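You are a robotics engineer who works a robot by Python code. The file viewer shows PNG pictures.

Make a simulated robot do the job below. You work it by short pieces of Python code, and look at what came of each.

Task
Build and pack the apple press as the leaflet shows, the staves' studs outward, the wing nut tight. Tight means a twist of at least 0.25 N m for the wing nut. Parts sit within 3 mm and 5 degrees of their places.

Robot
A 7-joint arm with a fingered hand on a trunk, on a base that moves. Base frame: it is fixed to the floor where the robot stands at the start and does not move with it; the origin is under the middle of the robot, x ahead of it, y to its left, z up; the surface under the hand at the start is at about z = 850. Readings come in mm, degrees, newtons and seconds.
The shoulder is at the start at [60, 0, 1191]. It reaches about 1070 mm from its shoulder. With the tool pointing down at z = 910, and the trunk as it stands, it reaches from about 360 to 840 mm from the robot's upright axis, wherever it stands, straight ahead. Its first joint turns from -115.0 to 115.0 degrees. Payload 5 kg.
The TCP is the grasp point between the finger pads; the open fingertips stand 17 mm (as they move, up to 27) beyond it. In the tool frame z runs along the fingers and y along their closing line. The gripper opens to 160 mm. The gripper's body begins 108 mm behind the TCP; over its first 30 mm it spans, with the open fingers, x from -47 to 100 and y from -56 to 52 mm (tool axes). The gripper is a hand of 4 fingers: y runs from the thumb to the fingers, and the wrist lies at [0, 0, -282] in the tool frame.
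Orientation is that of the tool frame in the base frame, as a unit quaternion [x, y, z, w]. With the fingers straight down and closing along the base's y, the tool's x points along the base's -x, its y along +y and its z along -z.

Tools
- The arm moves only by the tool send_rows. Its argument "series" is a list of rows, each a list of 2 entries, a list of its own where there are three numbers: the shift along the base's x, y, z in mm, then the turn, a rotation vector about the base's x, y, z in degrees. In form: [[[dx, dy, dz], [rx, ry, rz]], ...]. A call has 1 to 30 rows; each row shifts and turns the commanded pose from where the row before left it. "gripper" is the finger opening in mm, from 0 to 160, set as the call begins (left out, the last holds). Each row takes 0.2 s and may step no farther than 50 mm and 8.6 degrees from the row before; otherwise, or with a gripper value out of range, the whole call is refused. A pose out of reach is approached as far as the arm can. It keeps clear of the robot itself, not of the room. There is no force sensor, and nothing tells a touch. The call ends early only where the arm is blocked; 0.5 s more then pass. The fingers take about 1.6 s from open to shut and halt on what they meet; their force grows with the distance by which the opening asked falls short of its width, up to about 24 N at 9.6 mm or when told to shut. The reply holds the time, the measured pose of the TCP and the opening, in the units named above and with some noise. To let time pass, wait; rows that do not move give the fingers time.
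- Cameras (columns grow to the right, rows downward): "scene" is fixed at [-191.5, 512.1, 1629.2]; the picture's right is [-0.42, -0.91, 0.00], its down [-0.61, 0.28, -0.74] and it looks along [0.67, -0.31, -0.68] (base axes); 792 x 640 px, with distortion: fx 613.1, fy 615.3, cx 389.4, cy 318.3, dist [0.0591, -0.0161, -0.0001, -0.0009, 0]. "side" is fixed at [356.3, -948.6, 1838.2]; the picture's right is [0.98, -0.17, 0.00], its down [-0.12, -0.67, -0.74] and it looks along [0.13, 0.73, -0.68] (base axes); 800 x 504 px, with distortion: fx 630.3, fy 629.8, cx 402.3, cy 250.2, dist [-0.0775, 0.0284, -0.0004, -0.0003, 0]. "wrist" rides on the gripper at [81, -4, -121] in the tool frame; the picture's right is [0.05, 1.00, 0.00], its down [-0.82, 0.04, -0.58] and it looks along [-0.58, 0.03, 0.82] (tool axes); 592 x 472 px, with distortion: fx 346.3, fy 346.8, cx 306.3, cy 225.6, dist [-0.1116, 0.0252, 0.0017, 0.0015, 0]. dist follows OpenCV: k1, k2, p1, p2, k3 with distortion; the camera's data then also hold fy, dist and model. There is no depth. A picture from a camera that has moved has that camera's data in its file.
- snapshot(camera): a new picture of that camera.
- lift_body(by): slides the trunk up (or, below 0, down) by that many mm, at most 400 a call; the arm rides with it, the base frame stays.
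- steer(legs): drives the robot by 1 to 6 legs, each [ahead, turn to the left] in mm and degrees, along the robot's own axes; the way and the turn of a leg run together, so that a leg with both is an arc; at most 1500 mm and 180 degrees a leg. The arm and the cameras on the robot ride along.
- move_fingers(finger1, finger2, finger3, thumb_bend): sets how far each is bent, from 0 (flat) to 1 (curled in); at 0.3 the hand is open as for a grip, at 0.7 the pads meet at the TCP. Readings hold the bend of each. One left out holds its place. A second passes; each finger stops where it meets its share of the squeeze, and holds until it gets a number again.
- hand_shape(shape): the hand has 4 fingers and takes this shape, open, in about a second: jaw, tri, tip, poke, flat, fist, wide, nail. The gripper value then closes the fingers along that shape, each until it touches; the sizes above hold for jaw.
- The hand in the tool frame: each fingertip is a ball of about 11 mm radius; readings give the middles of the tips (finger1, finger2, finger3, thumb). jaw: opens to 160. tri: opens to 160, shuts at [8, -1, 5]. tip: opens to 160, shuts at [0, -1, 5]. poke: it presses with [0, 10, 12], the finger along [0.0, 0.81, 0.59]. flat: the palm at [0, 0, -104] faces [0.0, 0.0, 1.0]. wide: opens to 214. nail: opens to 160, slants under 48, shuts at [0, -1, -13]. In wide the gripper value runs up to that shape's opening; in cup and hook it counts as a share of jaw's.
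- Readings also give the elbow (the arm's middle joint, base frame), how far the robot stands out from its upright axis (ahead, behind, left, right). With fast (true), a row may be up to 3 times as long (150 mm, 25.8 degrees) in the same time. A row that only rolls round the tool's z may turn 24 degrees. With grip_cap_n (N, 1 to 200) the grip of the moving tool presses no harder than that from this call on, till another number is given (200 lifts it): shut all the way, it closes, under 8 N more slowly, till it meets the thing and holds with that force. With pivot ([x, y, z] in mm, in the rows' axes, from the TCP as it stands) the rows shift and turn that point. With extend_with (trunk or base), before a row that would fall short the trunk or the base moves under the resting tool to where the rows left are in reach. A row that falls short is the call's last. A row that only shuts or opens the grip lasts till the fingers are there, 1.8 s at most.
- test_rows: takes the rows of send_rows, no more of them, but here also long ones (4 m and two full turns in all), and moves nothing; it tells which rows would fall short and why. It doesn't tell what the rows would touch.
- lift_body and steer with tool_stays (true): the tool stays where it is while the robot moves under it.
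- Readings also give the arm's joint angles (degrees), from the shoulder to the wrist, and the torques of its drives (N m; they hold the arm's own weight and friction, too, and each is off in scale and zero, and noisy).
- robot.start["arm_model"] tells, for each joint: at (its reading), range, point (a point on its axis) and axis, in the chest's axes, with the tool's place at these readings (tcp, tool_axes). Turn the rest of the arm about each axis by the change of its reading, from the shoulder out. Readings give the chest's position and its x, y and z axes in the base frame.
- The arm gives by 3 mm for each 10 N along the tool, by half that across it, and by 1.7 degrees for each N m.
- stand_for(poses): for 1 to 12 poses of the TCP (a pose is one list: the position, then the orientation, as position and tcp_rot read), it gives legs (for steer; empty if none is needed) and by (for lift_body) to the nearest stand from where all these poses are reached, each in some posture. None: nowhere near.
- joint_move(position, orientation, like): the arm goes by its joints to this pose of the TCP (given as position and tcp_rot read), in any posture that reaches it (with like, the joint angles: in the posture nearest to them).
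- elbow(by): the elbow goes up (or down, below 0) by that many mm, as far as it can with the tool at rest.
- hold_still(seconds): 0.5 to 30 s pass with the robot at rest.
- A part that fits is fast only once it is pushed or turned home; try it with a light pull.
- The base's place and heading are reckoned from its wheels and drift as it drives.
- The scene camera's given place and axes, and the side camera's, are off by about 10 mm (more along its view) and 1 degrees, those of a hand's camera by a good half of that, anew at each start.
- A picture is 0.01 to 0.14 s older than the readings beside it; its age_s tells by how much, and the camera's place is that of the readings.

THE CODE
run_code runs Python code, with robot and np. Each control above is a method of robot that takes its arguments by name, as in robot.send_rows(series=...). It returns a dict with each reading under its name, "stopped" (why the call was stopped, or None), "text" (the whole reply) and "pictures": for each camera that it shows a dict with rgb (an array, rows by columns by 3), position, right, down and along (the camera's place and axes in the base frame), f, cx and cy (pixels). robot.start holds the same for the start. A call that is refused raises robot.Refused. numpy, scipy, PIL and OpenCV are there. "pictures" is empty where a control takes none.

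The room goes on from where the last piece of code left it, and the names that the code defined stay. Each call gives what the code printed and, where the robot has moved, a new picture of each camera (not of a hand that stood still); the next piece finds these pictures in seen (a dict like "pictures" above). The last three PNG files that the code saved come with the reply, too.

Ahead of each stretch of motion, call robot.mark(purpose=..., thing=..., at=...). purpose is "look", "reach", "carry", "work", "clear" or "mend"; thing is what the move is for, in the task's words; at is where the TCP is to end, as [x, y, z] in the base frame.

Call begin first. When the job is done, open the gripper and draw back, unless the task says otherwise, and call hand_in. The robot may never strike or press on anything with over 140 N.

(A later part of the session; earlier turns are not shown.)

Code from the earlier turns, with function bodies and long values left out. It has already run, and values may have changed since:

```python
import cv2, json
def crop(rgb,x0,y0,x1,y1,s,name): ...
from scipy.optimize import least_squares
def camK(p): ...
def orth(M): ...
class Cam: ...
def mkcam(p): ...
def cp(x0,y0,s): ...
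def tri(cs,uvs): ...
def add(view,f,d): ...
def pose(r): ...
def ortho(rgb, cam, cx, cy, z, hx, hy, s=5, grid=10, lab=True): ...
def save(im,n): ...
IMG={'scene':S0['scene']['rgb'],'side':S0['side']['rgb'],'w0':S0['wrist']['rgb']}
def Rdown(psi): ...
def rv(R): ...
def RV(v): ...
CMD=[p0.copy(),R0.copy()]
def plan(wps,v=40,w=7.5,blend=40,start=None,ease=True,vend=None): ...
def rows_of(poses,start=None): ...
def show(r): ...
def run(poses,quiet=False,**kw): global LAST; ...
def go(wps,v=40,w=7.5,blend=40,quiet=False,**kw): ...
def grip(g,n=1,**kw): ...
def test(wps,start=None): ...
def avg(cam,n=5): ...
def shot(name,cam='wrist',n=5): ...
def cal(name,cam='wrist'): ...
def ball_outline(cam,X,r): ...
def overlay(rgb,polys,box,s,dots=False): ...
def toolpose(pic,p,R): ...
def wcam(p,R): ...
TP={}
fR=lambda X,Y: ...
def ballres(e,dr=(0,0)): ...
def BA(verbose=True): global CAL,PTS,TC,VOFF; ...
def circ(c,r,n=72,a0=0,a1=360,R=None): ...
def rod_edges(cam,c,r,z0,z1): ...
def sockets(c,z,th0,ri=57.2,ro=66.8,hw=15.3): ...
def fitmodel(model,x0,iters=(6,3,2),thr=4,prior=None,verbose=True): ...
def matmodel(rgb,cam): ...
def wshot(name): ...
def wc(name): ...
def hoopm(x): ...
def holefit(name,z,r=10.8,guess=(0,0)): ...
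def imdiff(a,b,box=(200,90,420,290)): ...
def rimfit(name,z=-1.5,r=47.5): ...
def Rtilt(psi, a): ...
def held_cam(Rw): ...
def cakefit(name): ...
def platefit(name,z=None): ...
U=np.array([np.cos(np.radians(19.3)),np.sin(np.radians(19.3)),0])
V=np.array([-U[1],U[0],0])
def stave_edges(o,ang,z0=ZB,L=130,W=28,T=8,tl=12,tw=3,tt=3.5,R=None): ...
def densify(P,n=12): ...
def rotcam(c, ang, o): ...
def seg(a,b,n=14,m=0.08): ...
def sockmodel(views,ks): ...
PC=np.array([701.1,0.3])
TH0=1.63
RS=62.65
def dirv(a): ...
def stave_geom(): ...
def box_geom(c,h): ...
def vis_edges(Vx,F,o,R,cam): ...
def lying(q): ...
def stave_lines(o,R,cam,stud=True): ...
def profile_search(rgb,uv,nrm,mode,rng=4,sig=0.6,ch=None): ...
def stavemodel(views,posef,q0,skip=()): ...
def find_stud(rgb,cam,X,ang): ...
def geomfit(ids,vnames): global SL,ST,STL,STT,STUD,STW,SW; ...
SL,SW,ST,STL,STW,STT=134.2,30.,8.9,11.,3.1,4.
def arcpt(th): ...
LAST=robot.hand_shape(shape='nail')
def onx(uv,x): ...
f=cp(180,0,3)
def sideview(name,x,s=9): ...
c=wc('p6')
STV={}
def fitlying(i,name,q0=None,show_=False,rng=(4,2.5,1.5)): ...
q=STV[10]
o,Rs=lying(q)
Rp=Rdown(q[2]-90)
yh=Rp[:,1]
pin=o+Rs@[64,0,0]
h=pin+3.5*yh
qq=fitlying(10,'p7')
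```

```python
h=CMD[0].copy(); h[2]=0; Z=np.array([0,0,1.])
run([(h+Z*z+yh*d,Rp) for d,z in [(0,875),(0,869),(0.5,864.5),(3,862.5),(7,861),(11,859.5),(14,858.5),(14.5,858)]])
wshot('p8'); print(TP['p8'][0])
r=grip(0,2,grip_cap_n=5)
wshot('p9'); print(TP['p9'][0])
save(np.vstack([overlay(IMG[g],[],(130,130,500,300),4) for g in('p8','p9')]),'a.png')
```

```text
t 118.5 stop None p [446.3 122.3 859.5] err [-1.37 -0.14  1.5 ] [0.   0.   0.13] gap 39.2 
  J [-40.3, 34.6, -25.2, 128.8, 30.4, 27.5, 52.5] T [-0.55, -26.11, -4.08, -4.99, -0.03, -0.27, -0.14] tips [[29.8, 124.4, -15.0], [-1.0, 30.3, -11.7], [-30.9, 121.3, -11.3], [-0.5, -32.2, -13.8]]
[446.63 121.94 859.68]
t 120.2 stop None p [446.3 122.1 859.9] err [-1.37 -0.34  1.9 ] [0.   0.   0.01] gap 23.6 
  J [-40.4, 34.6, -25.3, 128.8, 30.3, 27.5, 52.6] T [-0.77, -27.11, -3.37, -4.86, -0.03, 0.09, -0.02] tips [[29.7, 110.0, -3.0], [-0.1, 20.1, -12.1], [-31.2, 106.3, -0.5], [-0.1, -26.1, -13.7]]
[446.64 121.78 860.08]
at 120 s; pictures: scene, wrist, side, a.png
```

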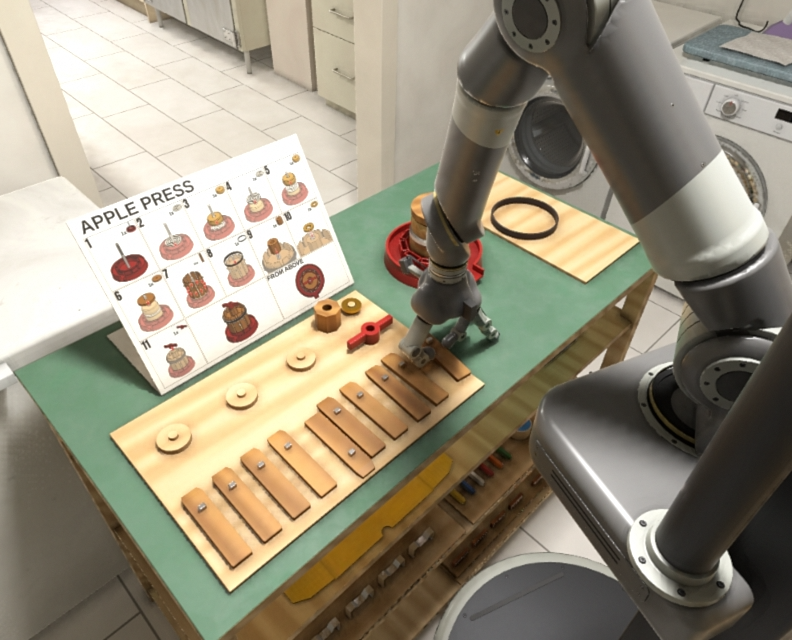

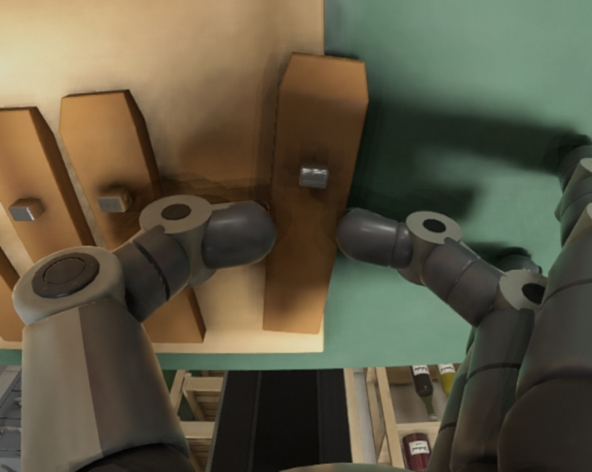

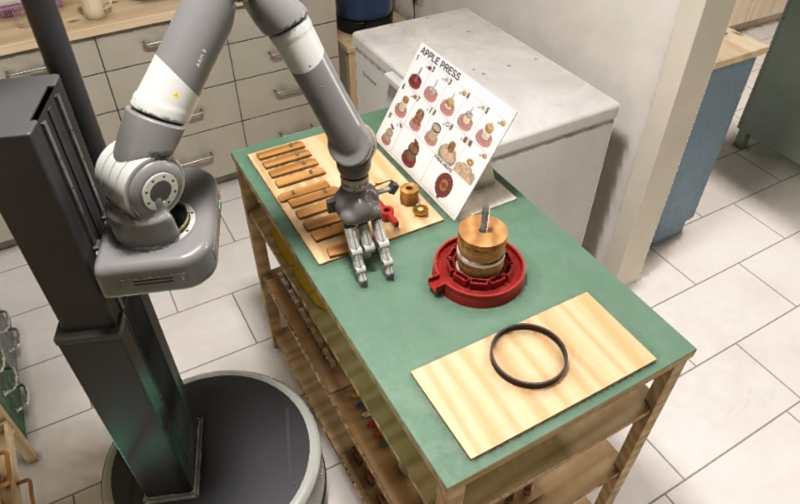

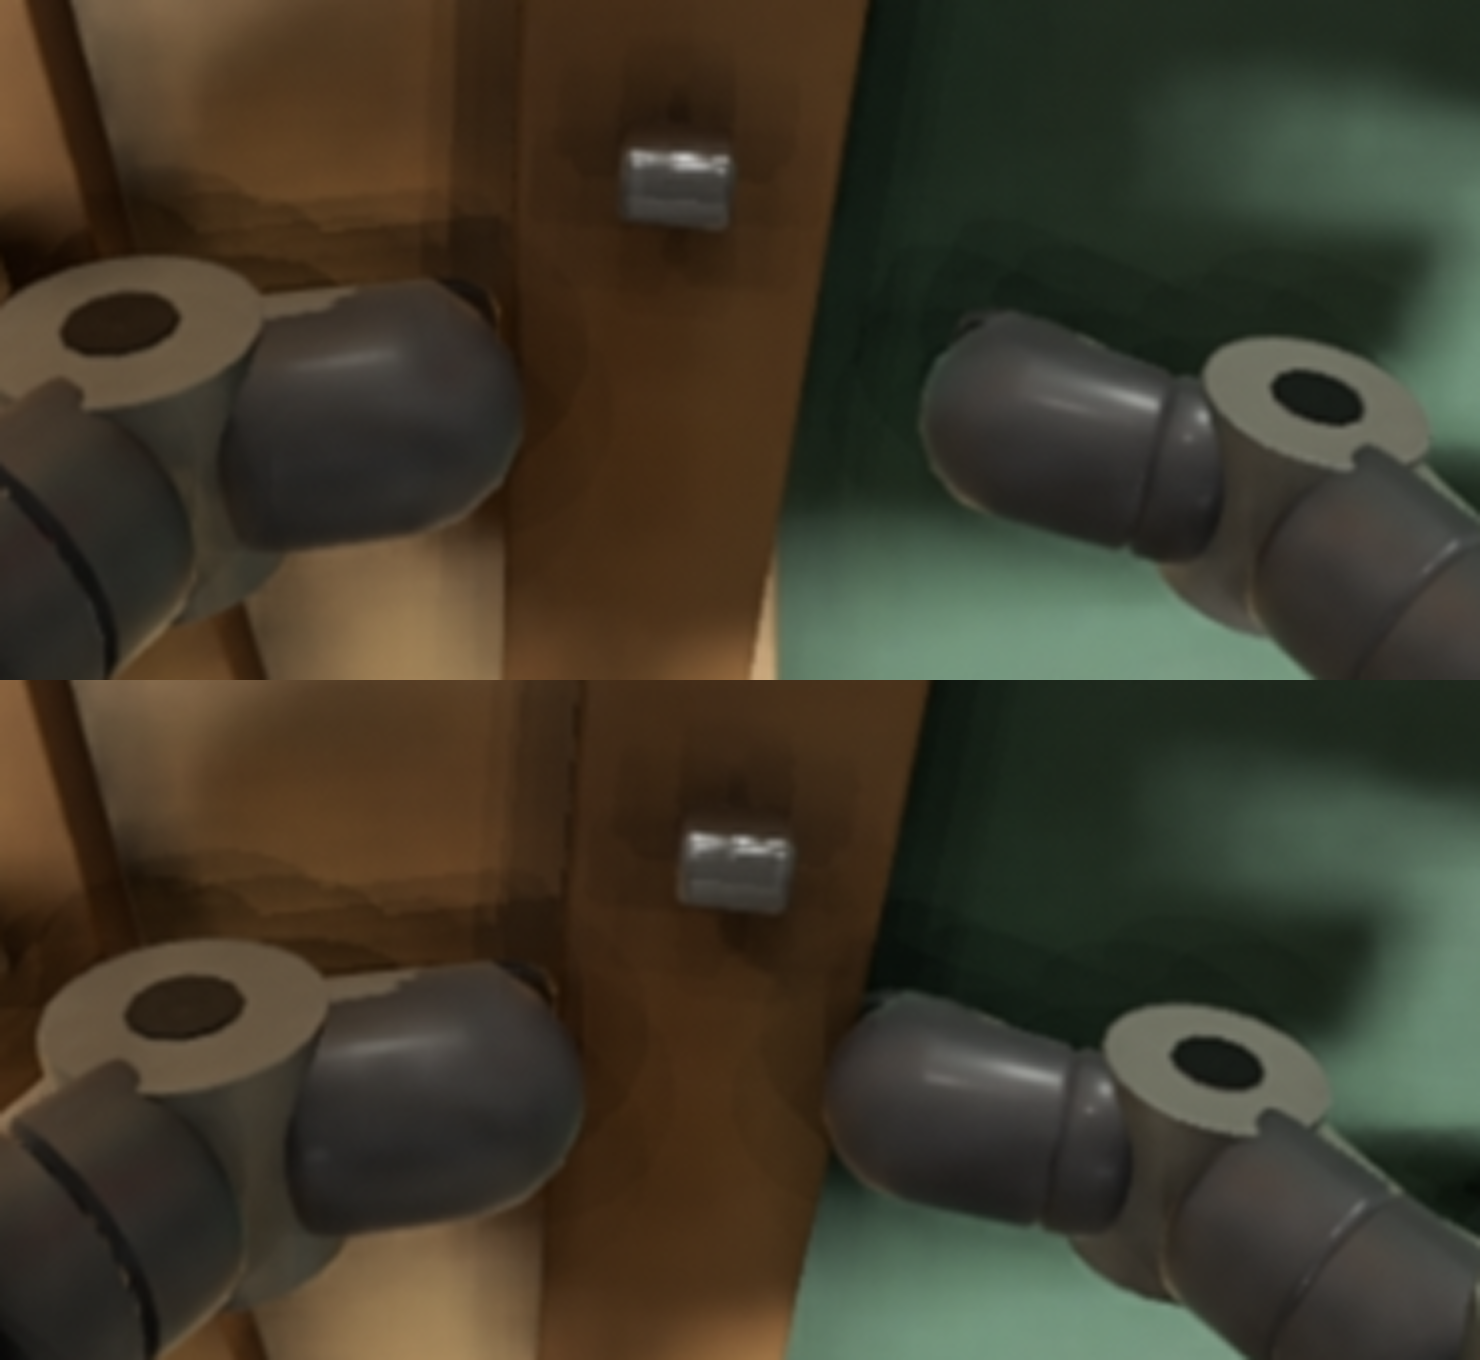

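```python
robot.mark(purpose='carry',thing='first stave',at=(CMD[0]+[0,0,20]).tolist())
b=CMD[0].copy()
run([(b+Z*z,Rp) for z in (2,5,10,16,20)])
wshot('p10'); print(TP['p10'][0]); shot('sd','side',3); shot('sc','scene',3)
save(np.hstack([overlay(IMG['sd'],[],(300,180,420,300),7),overlay(IMG['sc'],[],(380,280,520,400),7)]),'a.png')
save(np.vstack([overlay(IMG[g],[],(130,130,500,300),4) for g in('p9','p10')]),'b.png')
```

```text
t 121.6 stop None p [446.6 121.6 879.7] err [-1.07 -0.84  1.7 ] [0.   0.   0.01] gap 22.3 
  J [-42.7, 32.1, -28.0, 129.1, 27.2, 30.1, 54.2] T [-0.73, -26.51, -3.78, -6.34, -0.02, -0.07, -0.02] tips [[29.9, 100.8, 1.4], [-0.1, 20.1, -12.1], [-29.8, 110.8, -2.4], [-0.1, -26.1, -13.7]]
[446.22 121.27 879.44]
at 122 s; pictures: scene, wrist, side, a.png, b.png
```

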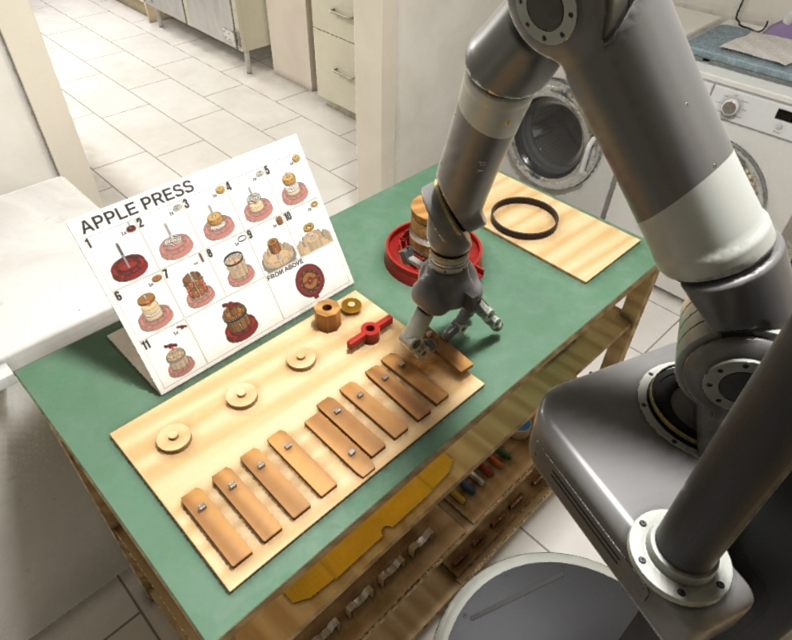

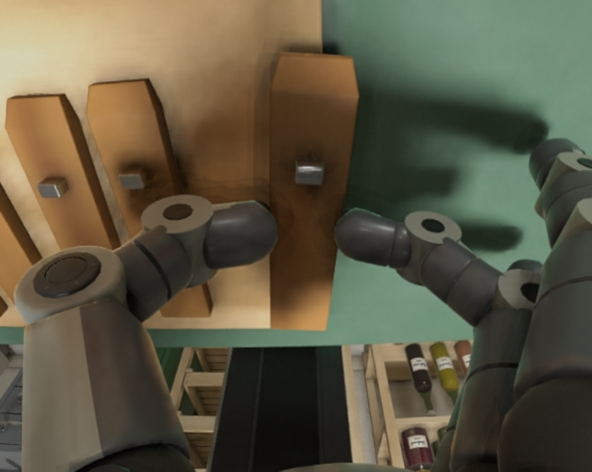

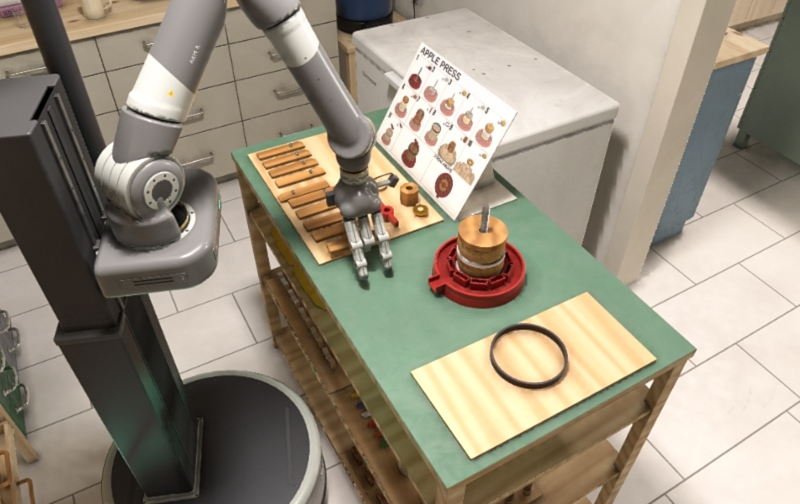

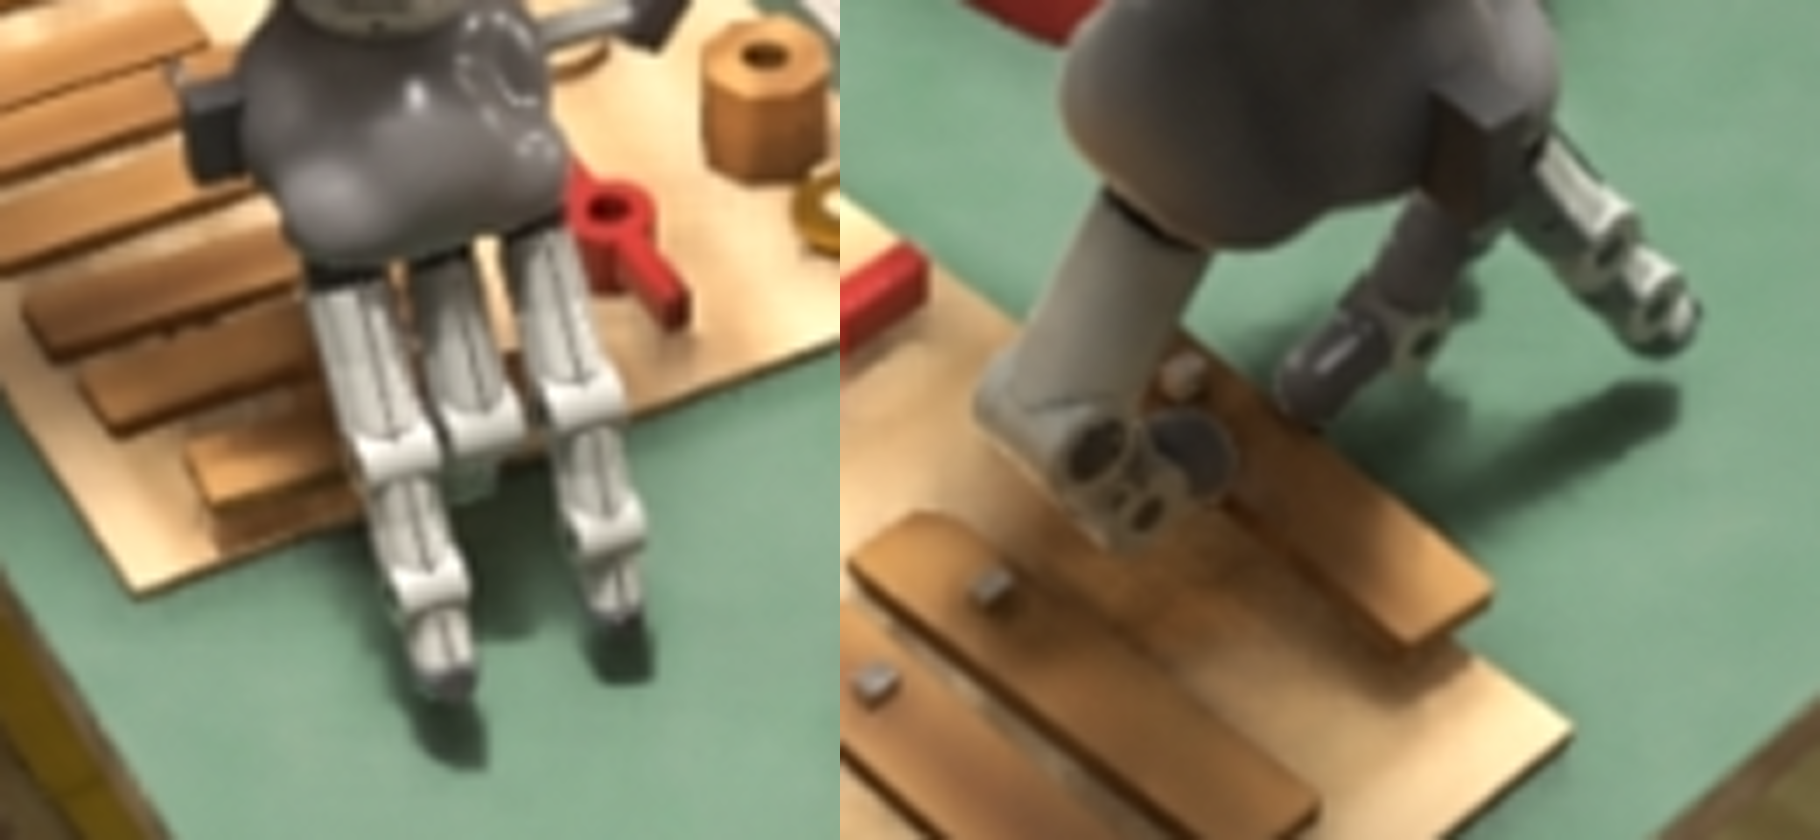

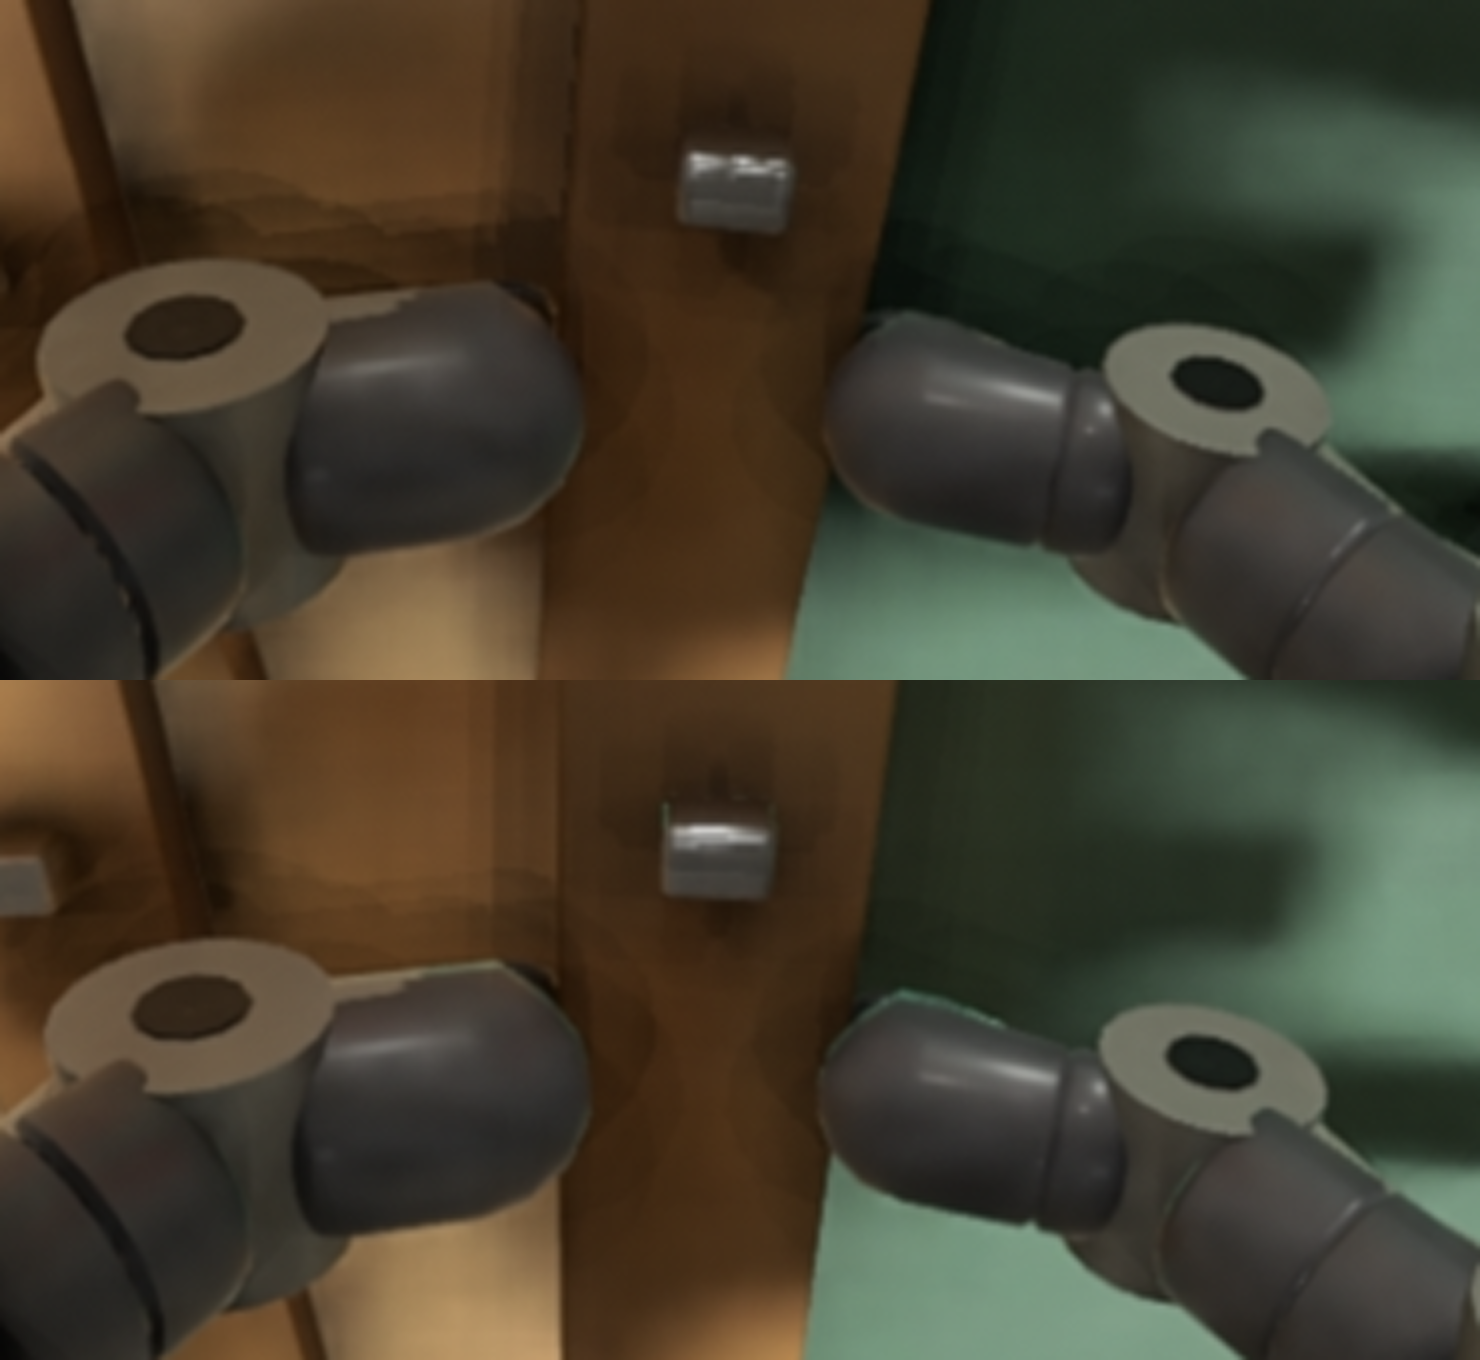

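```python
ZF=869.0
def heldpose(q,Rn):   # q: offset(3) of the point a=64 on the mid-plane, rotvec(3) in tool axes
    R=RV(q[3:6])@Rn; return np.array(q[:3])-R@np.array([64,0,ST/2]),R
RN1=np.c_[[-1,0,0],np.cross([0,0,-1],[-1,0,0]),[0,0,-1.]]
def edgescore(f,q):
    sc=0
    for rgb,cam,P,mode in f(q):
        uv=cam.proj(P); t=np.gradient(uv,axis=0); t/=np.linalg.norm(t,axis=1)[:,None]+1e-9
        m,qq,ok=profile_search(rgb,uv,np.c_[t[:,1],-t[:,0]],mode,0.8); sc+=np.minimum(qq,10)[ok].sum()
    return sc
def fitheld(name,q0,Rn=RN1,extra=(),starts=None,prior=(4,3,2,4,4,4),rng=(6,3,1.5)):
    pf=lambda q:heldpose(q,Rn); best=None
    for d in (starts or [np.zeros(6),[2,0,0,0,0,0],[-2,0,0,0,0,0],[0,0,0,0,2,0],[0,0,0,0,-2,0]]):
        q1=np.array(q0,float)+d; f=stavemodel([(IMG[name],TC)]+list(extra),pf,q1)
        q=fitmodel(f,q1,iters=rng,thr=2,prior=prior,verbose=False); s=edgescore(f,q)
        if best is None or s>best[0]: best=(s,q)
    print('held',name,best[1],'score',round(best[0])); return best[1]
qh=fitheld('p10',[0,-1.5,-2,0,0,0])
qh9=fitheld('p9',[-1,-1.5,-1.5,0,0,4])
save(np.hstack([overlay(IMG[g],stave_lines(*heldpose(qq,RN1),TC),(220,30,400,350),3.6) for g,qq in(('p9',qh9),('p10',qh))]),'a.png')
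def sockpose(k,dz=0,dr=0,lean=0,dt=0):
    n=dirv(TH0+36*k); a=np.array([0,0,-1.]); w=np.cross(n,a); R=np.c_[a,w,n]
    R=RV(np.cross([0,0,1.],n)*lean)@R
    foot=np.array([*PC,ZF+dz])+n*(RS+dr)+w*dt
    return foot-R@np.array([SL,0,ST/2]),R
def toolfor(target,held):
    (ot,Rt),(oh,Rh)=target,held; R=Rt@Rh.T; return ot-R@oh,R
H=heldpose(qh,RN1)
for k in (5,):
    T=toolfor(sockpose(k,32,12),H); print(k,T[0],T[1])
    test([(CMD[0]+[20,-10,70],CMD[1]),T,toolfor(sockpose(k,0),H)])
```

```text
held p10 [-1.36 -2.12  0.78 -0.61  0.61  0.22] score 731
held p9 [-0.92 -2.24 -1.73 -1.99  0.76  3.57] score 727
5 [625.79  -3.97 972.58] [[ 0.01  0.04  1.  ]
 [ 0.   -1.    0.04]
 [ 1.    0.   -0.01]]
would fall short: row 2, 3 (row 2: joint 4 at its end (1 is at the shoulder); short by 105.0 mm and 49.0 degrees; another posture of the arm reaches the last pose; with extend_with the robot looks for a place from which the rows are in reach)
fingertips at the last pose, as now bent (base frame): [[643.0, -105.0, 972.0], [626.0, -25.0, 942.0], [638.0, -116.0, 912.0], [622.0, 21.0, 942.0]]
at 122 s; pictures: scene, wrist, side, a.png
```

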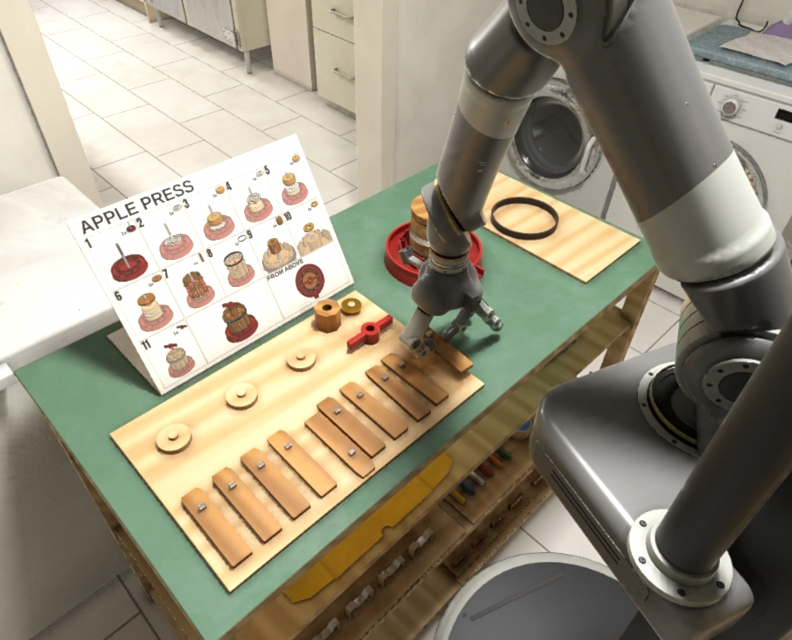

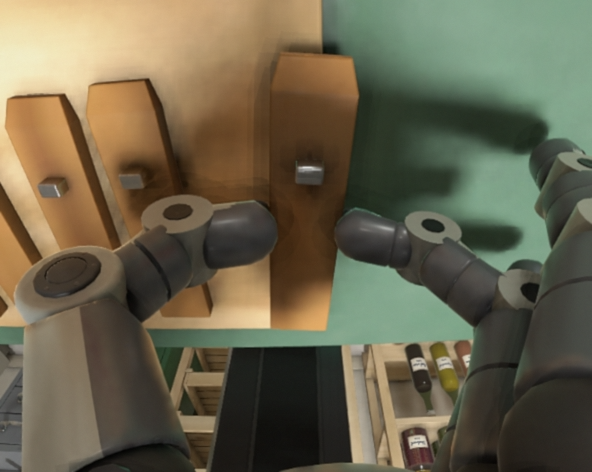

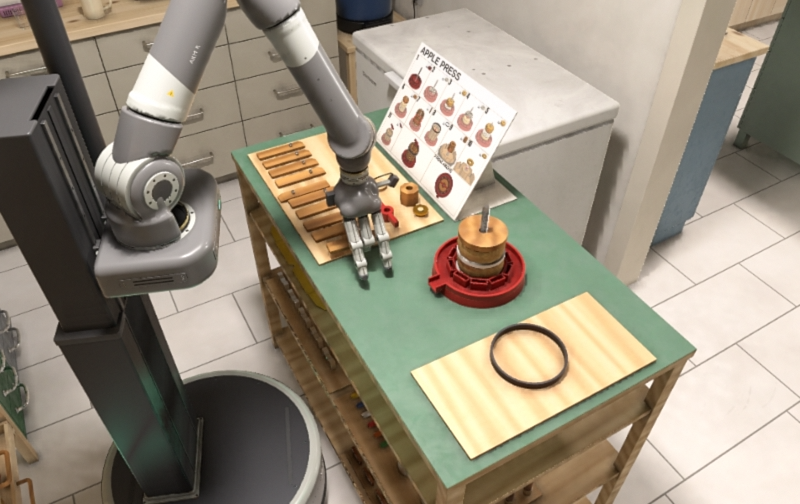

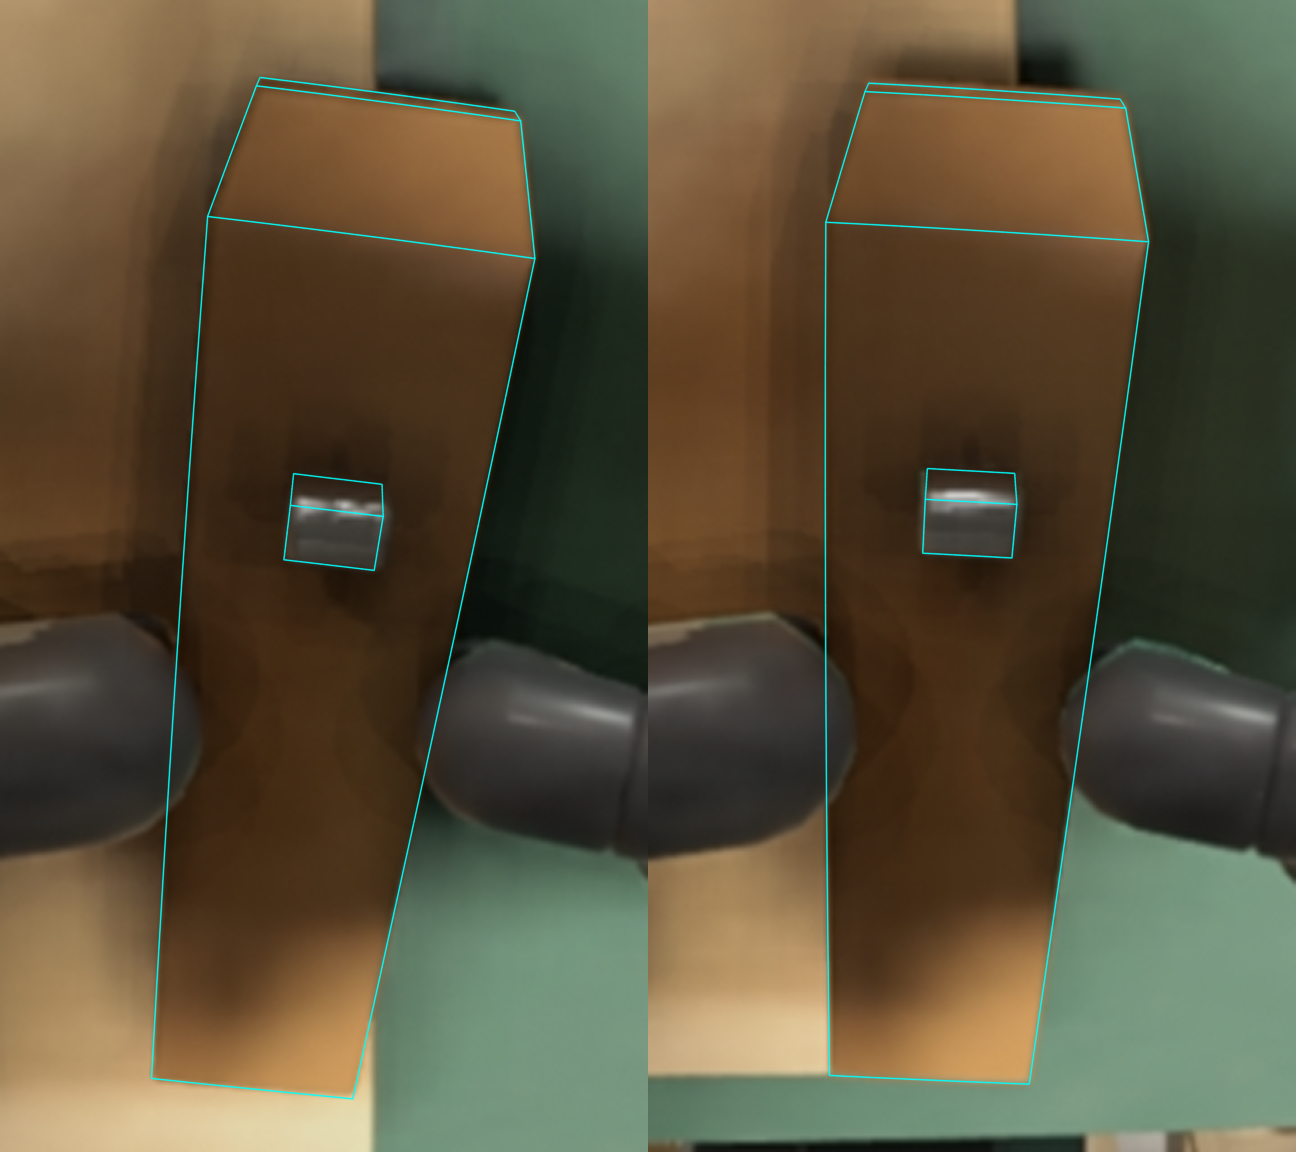

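```python
AM=robot.start['arm_model']; JAT=np.array(AM['at']); JR=np.array(AM['range']); JP=np.array(AM['point']); JA=np.array(AM['axis']); JA/=np.linalg.norm(JA,axis=1)[:,None]
def fk(j,chest=1190.4,full=False):
    R=np.eye(3); t=np.zeros(3); pts=[]
    for i in range(7):
        pts.append(R@JP[i]+t)
        Ri=RV(JA[i]*(j[i]-JAT[i])); t=t+R@(JP[i]-Ri@JP[i]); R=R@Ri
    off=np.array([0.3,0.8,chest]); p=R@np.array(AM['tcp'])+t+off; Rt=R@orth(np.array(AM['tool_axes']).T)
    return (p,Rt,np.array(pts)+off) if full else (p,Rt)
p,R=fk(LAST['joint angles']); print(p,rv(R@CMD[1].T),LAST['position'])
for j4 in(110,130,140,147):
    j=JAT.copy(); j[3]=j4; P=fk(j,full=True)[2]; print(j4,np.linalg.norm(P[5]-P[1]))
rng=np.random.default_rng(0)
def iks(p,R,chest=1190.4,n=40):
    sols=[]
    for k in range(n):
        j0=rng.uniform(JR[:,0],JR[:,1])*0.8+0.1*JR.sum(1)
        s=least_squares(lambda j:np.r_[fk(j,chest)[0]-p,4*rv(fk(j,chest)[1]@R.T)],j0,bounds=(JR[:,0],JR[:,1]),max_nfev=40)
        if s.cost<0.5: sols.append(s.x)
    return sols
T=toolfor(sockpose(5,0),H)
for s in sorted(iks(*T,n=24),key=lambda j:j[2]): print(s.round(0),fk(s,full=True)[2][3].round(0))
```

```text
[447.81 122.34 879.15] [ 0.1  -0.1   0.01] [446.6, 121.6, 879.7]
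110 512.2454440696108
130 401.4141215085841
140 341.20219099945325
147 297.4832567592775
[ -80.  118.  -56.  133.   65.  -77. -161.] [151. 320. 988.]
[ -73.  109.  -54.  133. -163.   86.  -36.] [ 196.  333. 1041.]
[ -72.  108.  -54.  133. -164.   87.  -38.] [ 201.  334. 1047.]
[ -72.  108.  -54.  133. -164.   87.  -38.] [ 202.  334. 1049.]
[ -37.   74.  -32.  133.   64. -123.  170.] [ 377.  213. 1266.]
[ -28.   69.  -26.  133.  149.  128. -108.] [ 398.  163. 1294.]
[ -11.   64.  -12.  133.   52. -132.  150.] [ 419.   65. 1325.]
[  -5.   63.   -7.  133.  131.  133. -133.] [ 422.   30. 1331.]
[   2.   63.   -1.  133.  127.  132. -139.] [ 422.  -13. 1333.]
[  10.   63.    6.  133.   37. -130.  129.] [ 418.  -61. 1331.]
[  26.   66.   19.  133.   24. -125.  111.] [ 398. -150. 1313.]
[  26.   66.   19.  133.   24. -124.  111.] [ 397. -151. 1312.]
[  43.   74.   33.  133.  113.  113. -166.] [ 352. -245. 1264.]
[  45.   75.   34.  133.    6. -112.   86.] [ 346. -254. 1258.]
[  51.   79.   38.  133.    1. -107.   78.] [ 324. -282. 1233.]
[  54.   82.   40.  133.  112.  104. -172.] [ 309. -297. 1215.]
[ 65.  93.  48. 133. -13. -91.  55.] [ 248. -337. 1145.]
[ 71.  99.  50. 133. -18. -84.  46.] [ 215. -346. 1106.]
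at 122 s; pictures: none, as the robot has not moved
```

```python
robot.mark(purpose='carry',thing='first stave',at=(CMD[0]+[0,0,110]).tolist())
LAST=robot.lift_body(by=110); CMD[0]=CMD[0]+[0,0,110]; show(LAST); print(LAST['chest position'],LAST['elbow'])
wshot('p11'); qh=fitheld('p11',qh); H=heldpose(qh,RN1)
def testp(poses):
    n=len(poses); idx=np.unique(np.linspace(0,n-1,min(n,30)).round().astype(int))
    print(robot.test_rows(series=rows_of([poses[i] for i in idx]))['text'].split('\n')[0])
for k in (4,5,6,7):
    T=toolfor(sockpose(k,32,15),H); T2=toolfor(sockpose(k,0),H)
    mid=toolfor(sockpose(k,45,50),H)
    print(k,end=' '); testp(plan([mid,T,T2]))
```

```text
t 123.5 stop None p [445.8 122.  987.9] err [-1.87 -0.44 -0.1 ] [-0.11 -0.01  0.01] gap 22.3 
  J [-43.2, 32.4, -28.6, 129.0, 27.9, 30.4, 53.5] T [-0.29, -26.16, -3.67, -6.15, -0.12, -0.03, -0.04] tips [[29.9, 100.8, 1.4], [-0.1, 20.1, -12.1], [-29.8, 110.8, -2.4], [-0.1, -26.1, -13.7]]
[-0.2, 0.4, 1301.1] [246.3, 147.4, 1609.3]
held p11 [-1.01 -2.11  1.34 -0.41 -0.27  0.19] score 733
4 every row is in reach
5 would fall short: row 6, 7, 8, 9, 10, 11, 12, 13 (row 6: joint 4 at its end (1 is at the shoulder); short by 6.0 mm and 3.0 degrees; another posture of the arm reaches the last pose; with extend_with the robot looks for a place from which the rows are in reach)
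6 every row is in reach
7 every row is in reach
at 123 s; pictures: scene, wrist, side
```

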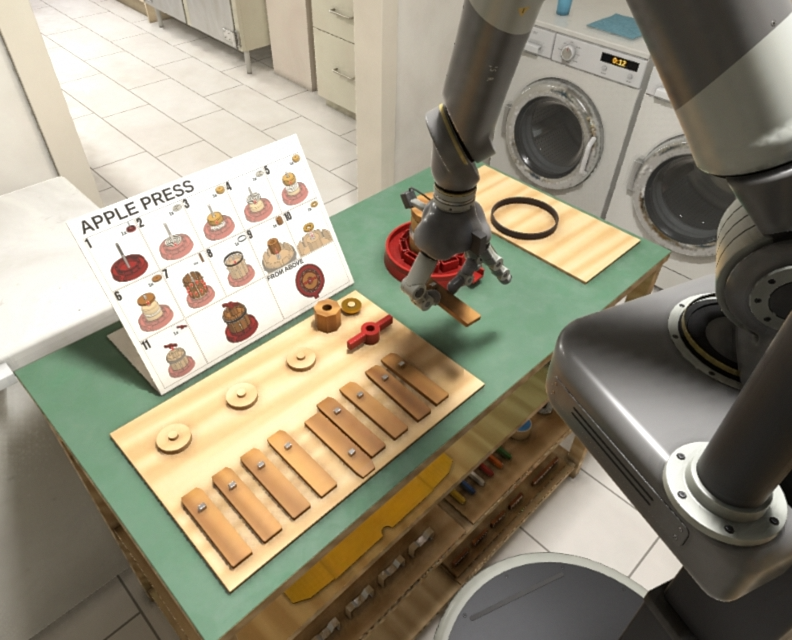

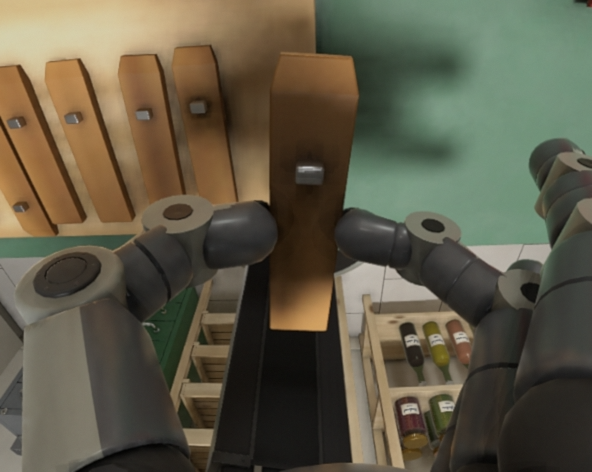

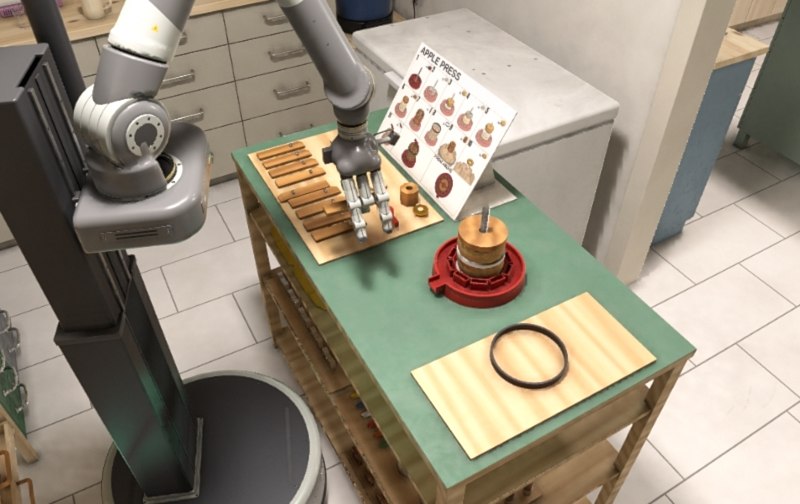

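```python
p,R=TP['p10']
def toolplane(cam,uv,axis,val,p,R):
    v=R.T@cam.ray(uv)[0]; t=R.T@(cam.t-p); return t+v*(val-t[axis])/v[axis]
f=cp(300,180,7)
for xy in [(180,92),(188,120),(197,180),(245,175),(237,85)]: print([toolplane(VOFF['side'],f(*xy),1,y,p,R).round(0) for y in(-12,12)])
f=cp(380,280,7)
for xy in [(1436,92),(1422,190),(1468,228),(1487,128),(1545,100)]: print('scene',[toolplane(VOFF['scene'],f(xy[0]-840,xy[1]),0,x,p,R).round(0) for x in(-50,-70)])
shot('sd','side',3); shot('sc','scene',3); p,R=TP['p11']
def boxlines(cam,lo,hi,p,R):
    Vx,F=box_geom((np.array(lo)+hi)/2,(np.array(hi)-lo)/2); W=p+Vx@R.T
    return [cam.proj(W[f+[f[0]]]) for f in F]
save(np.hstack([overlay(IMG['sd'],boxlines(VOFF['side'],[-72,-12,-175],[-45,12,-135],p,R)+[VOFF['side'].proj(p+circ([0,0,z],45)@R.T) for z in(-282,)],(290,60,430,250),6),overlay(IMG['sc'],boxlines(VOFF['scene'],[-72,-12,-175],[-45,12,-135],p,R)+[VOFF['scene'].proj(p+circ([0,0,z],45)@R.T) for z in(-282,)],(380,90,530,280),6)]),'a.png')
```

```text
[array([ -60.,  -12., -148.]), array([ -67.,   12., -167.])]
[array([ -59.,  -12., -137.]), array([ -66.,   12., -156.])]
[array([ -58.,  -12., -113.]), array([ -65.,   12., -133.])]
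[array([ -42.,  -12., -110.]), array([ -50.,   12., -130.])]
[array([ -42.,  -12., -145.]), array([ -50.,   12., -164.])]
scene [array([ -50.,   -9., -156.]), array([ -70.,  -32., -182.])]
scene [array([ -50.,   -9., -128.]), array([ -70.,  -32., -155.])]
scene [array([ -50.,    8., -107.]), array([ -70.,  -16., -135.])]
scene [array([ -50.,    9., -136.]), array([ -70.,  -14., -162.])]
scene [array([ -50.,   28., -134.]), array([ -70.,    3., -161.])]
at 123 s; pictures: a.png
```

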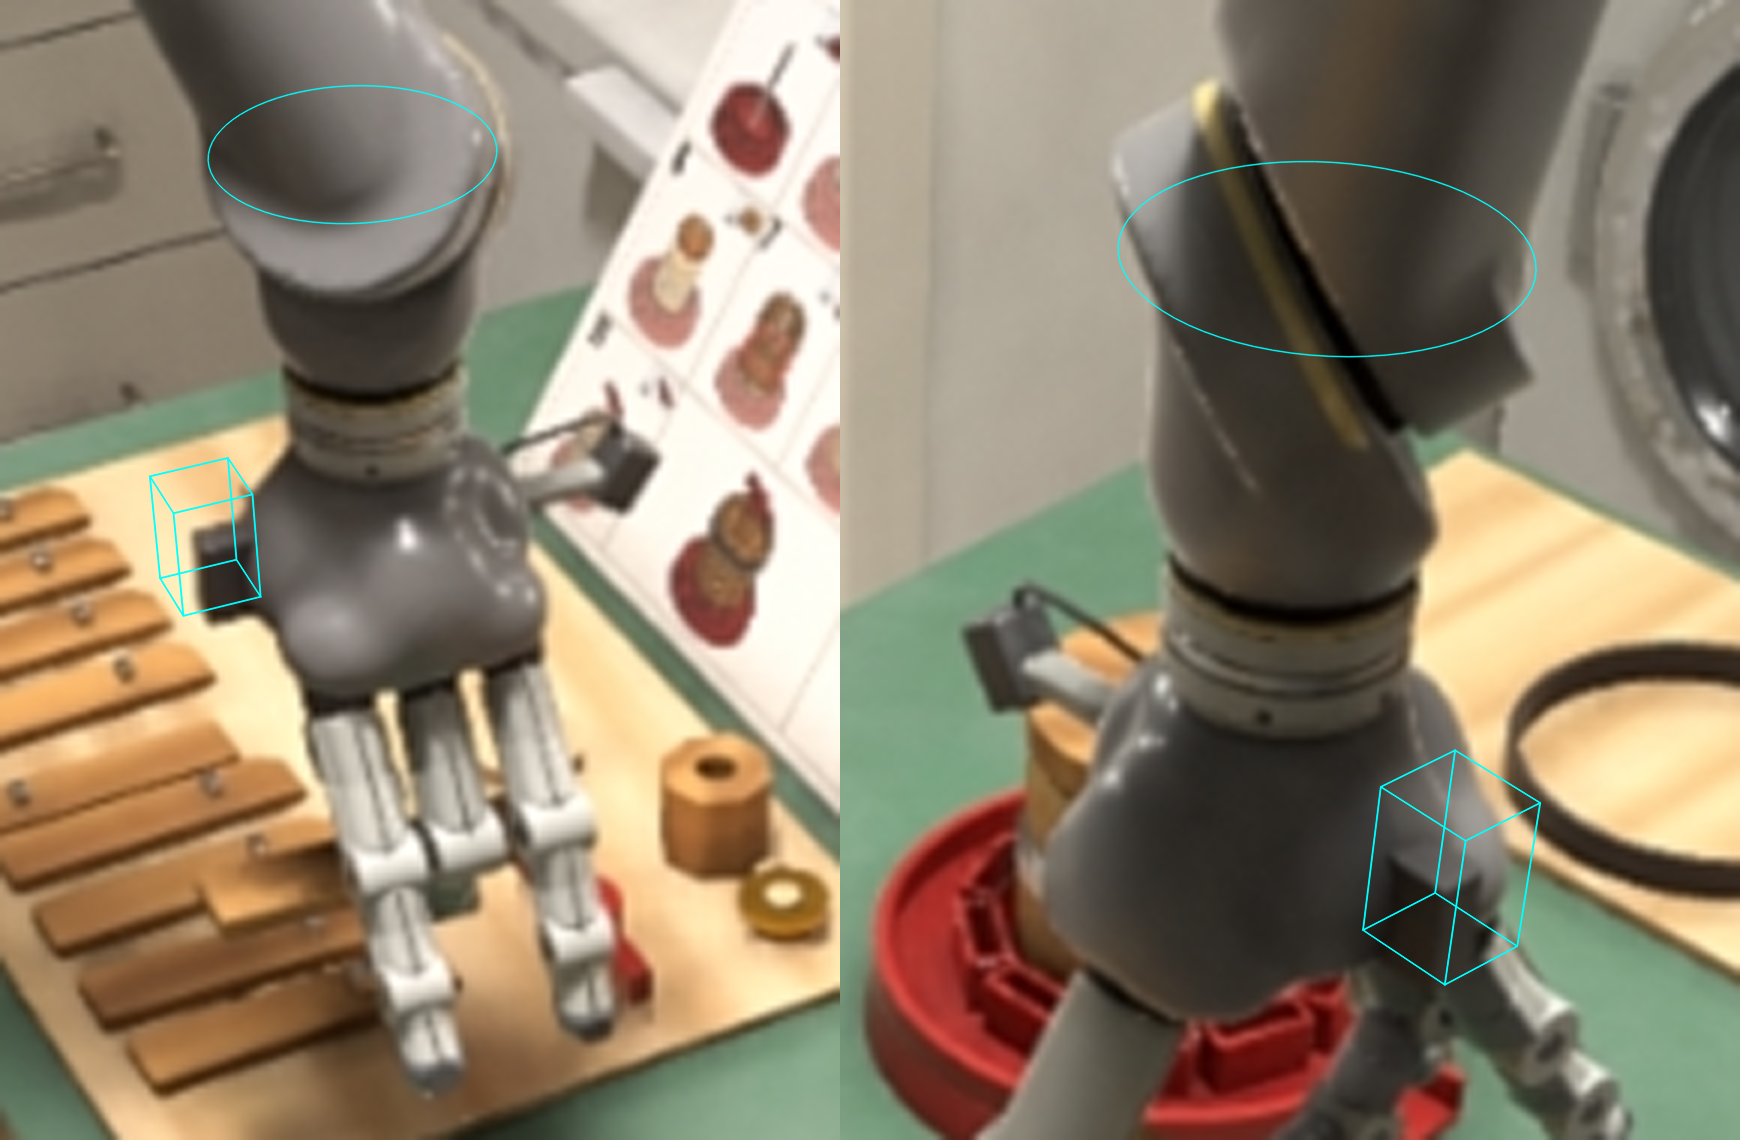

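```python
def slerp(Ra,Rb,t): return RV(t*rv(Rb@Ra.T))@Ra
T=toolfor(sockpose(5,32,14),H); T2=toolfor(sockpose(5,0),H)
wps=[((520,70,965),slerp(CMD[1],T[1],0.2)),((575,15,960),slerp(CMD[1],T[1],0.58)),T]
ps=plan(wps,blend=80); testp(ps+plan([T2],start=T))
def wristd(ps,chest=1301): return [int(np.linalg.norm(p-282*R[:,2]-[60,0,chest])) for p,R in ps]
print(wristd(ps))
Vx,F=stave_geom()
def held_clear(ps,H):
    out=[]
    for p,R in ps:
        W=p+(H[0]+Vx@H[1].T)@R.T; out.append((int(W[:,2].min()),int(np.hypot(*(W[:,:2]-PC).T).min())))
    return out
print(held_clear(ps,H))
```

```text
every row is in reach
[402, 393, 381, 367, 351, 339, 334, 336, 344, 358, 378, 404, 423, 433]
[(974, 214), (959, 184), (943, 152), (930, 129), (920, 114), (912, 101), (905, 91), (900, 84), (897, 79), (896, 76), (896, 74), (898, 73), (899, 73), (901, 73)]
at 123 s; pictures: scene, wrist, side
```

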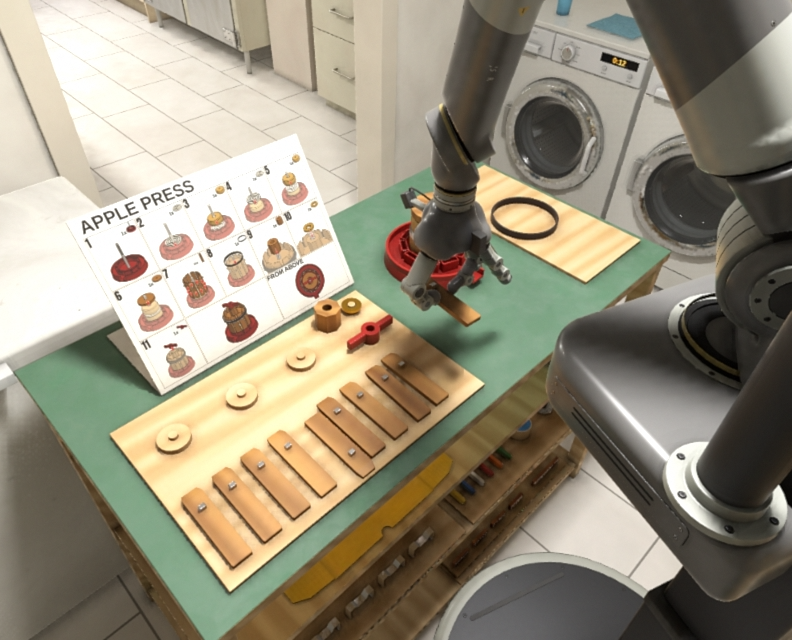

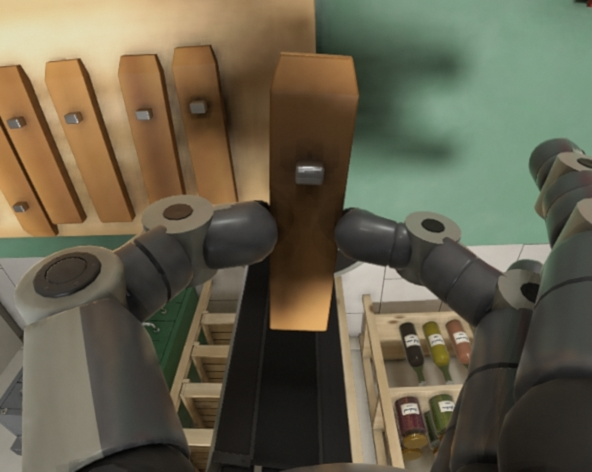

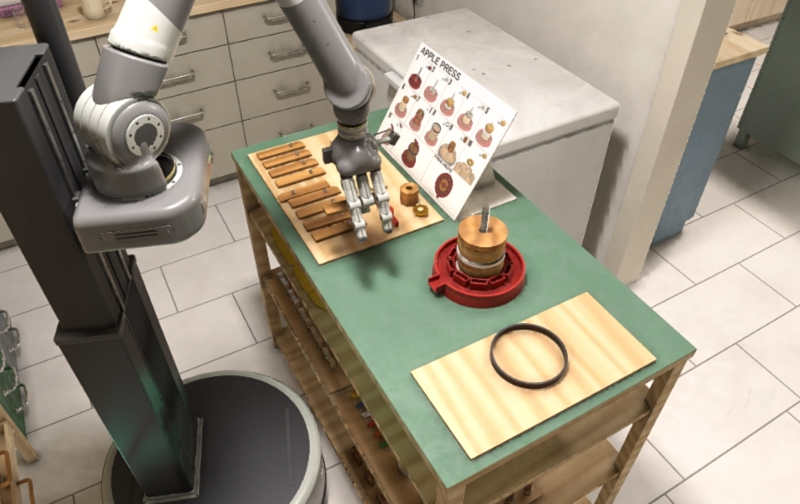

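```python
T=toolfor(sockpose(5,32,2),H); T1=toolfor(sockpose(5,34,18),H)
robot.mark(purpose='carry',thing='first stave',at=T2[0].tolist())
wps=[((520,70,968),slerp(CMD[1],T[1],0.2)),((575,15,966),slerp(CMD[1],T[1],0.6)),T1,T]
go(wps,blend=80,v=35,w=6.5)
wshot('p12'); qh2=fitheld('p12',qh); shot('sd','side',3); shot('sc','scene',3)
c=wc('p12'); p,R=TP['p12']; Hh=heldpose(qh2,RN1); Wp=(p+R@Hh[0],R@Hh[1])
save(overlay(IMG['p12'],stave_lines(*Hh,TC)+[c.proj(s) for s in sockets(PC,891.5,TH0,57.6,67.7,15.5)[4:7]],(200,200,420,420),5),'a.png')
save(np.hstack([overlay(IMG['sd'],stave_lines(*Wp,VOFF['side']),(400,190,540,330),6),overlay(IMG['sc'],stave_lines(*Wp,VOFF['scene']),(380,170,520,310),6)]),'b.png'); print(LAST['elbow'])
```

```text
t 127.8 stop None p [634.3  -3.7 973. ] err [-0.9  -0.01  0.79] [ 0.19 -0.21  0.39] gap 19.7 
  J [41.8, 86.3, 28.0, 122.8, 2.1, -116.5, 89.9] T [0.24, -30.8, 8.47, 4.24, -0.85, -2.42, -0.09] tips [[30.6, 100.5, 2.1], [-0.3, 18.8, -11.1], [-29.8, 110.8, -2.4], [0.6, -24.7, -12.8]]
held p12 [-1.34 -1.92  2.71  0.29  0.33 -0.06] score 785
[363.2, -248.0, 1290.8]
at 128 s; pictures: scene, wrist, side, a.png, b.png
```

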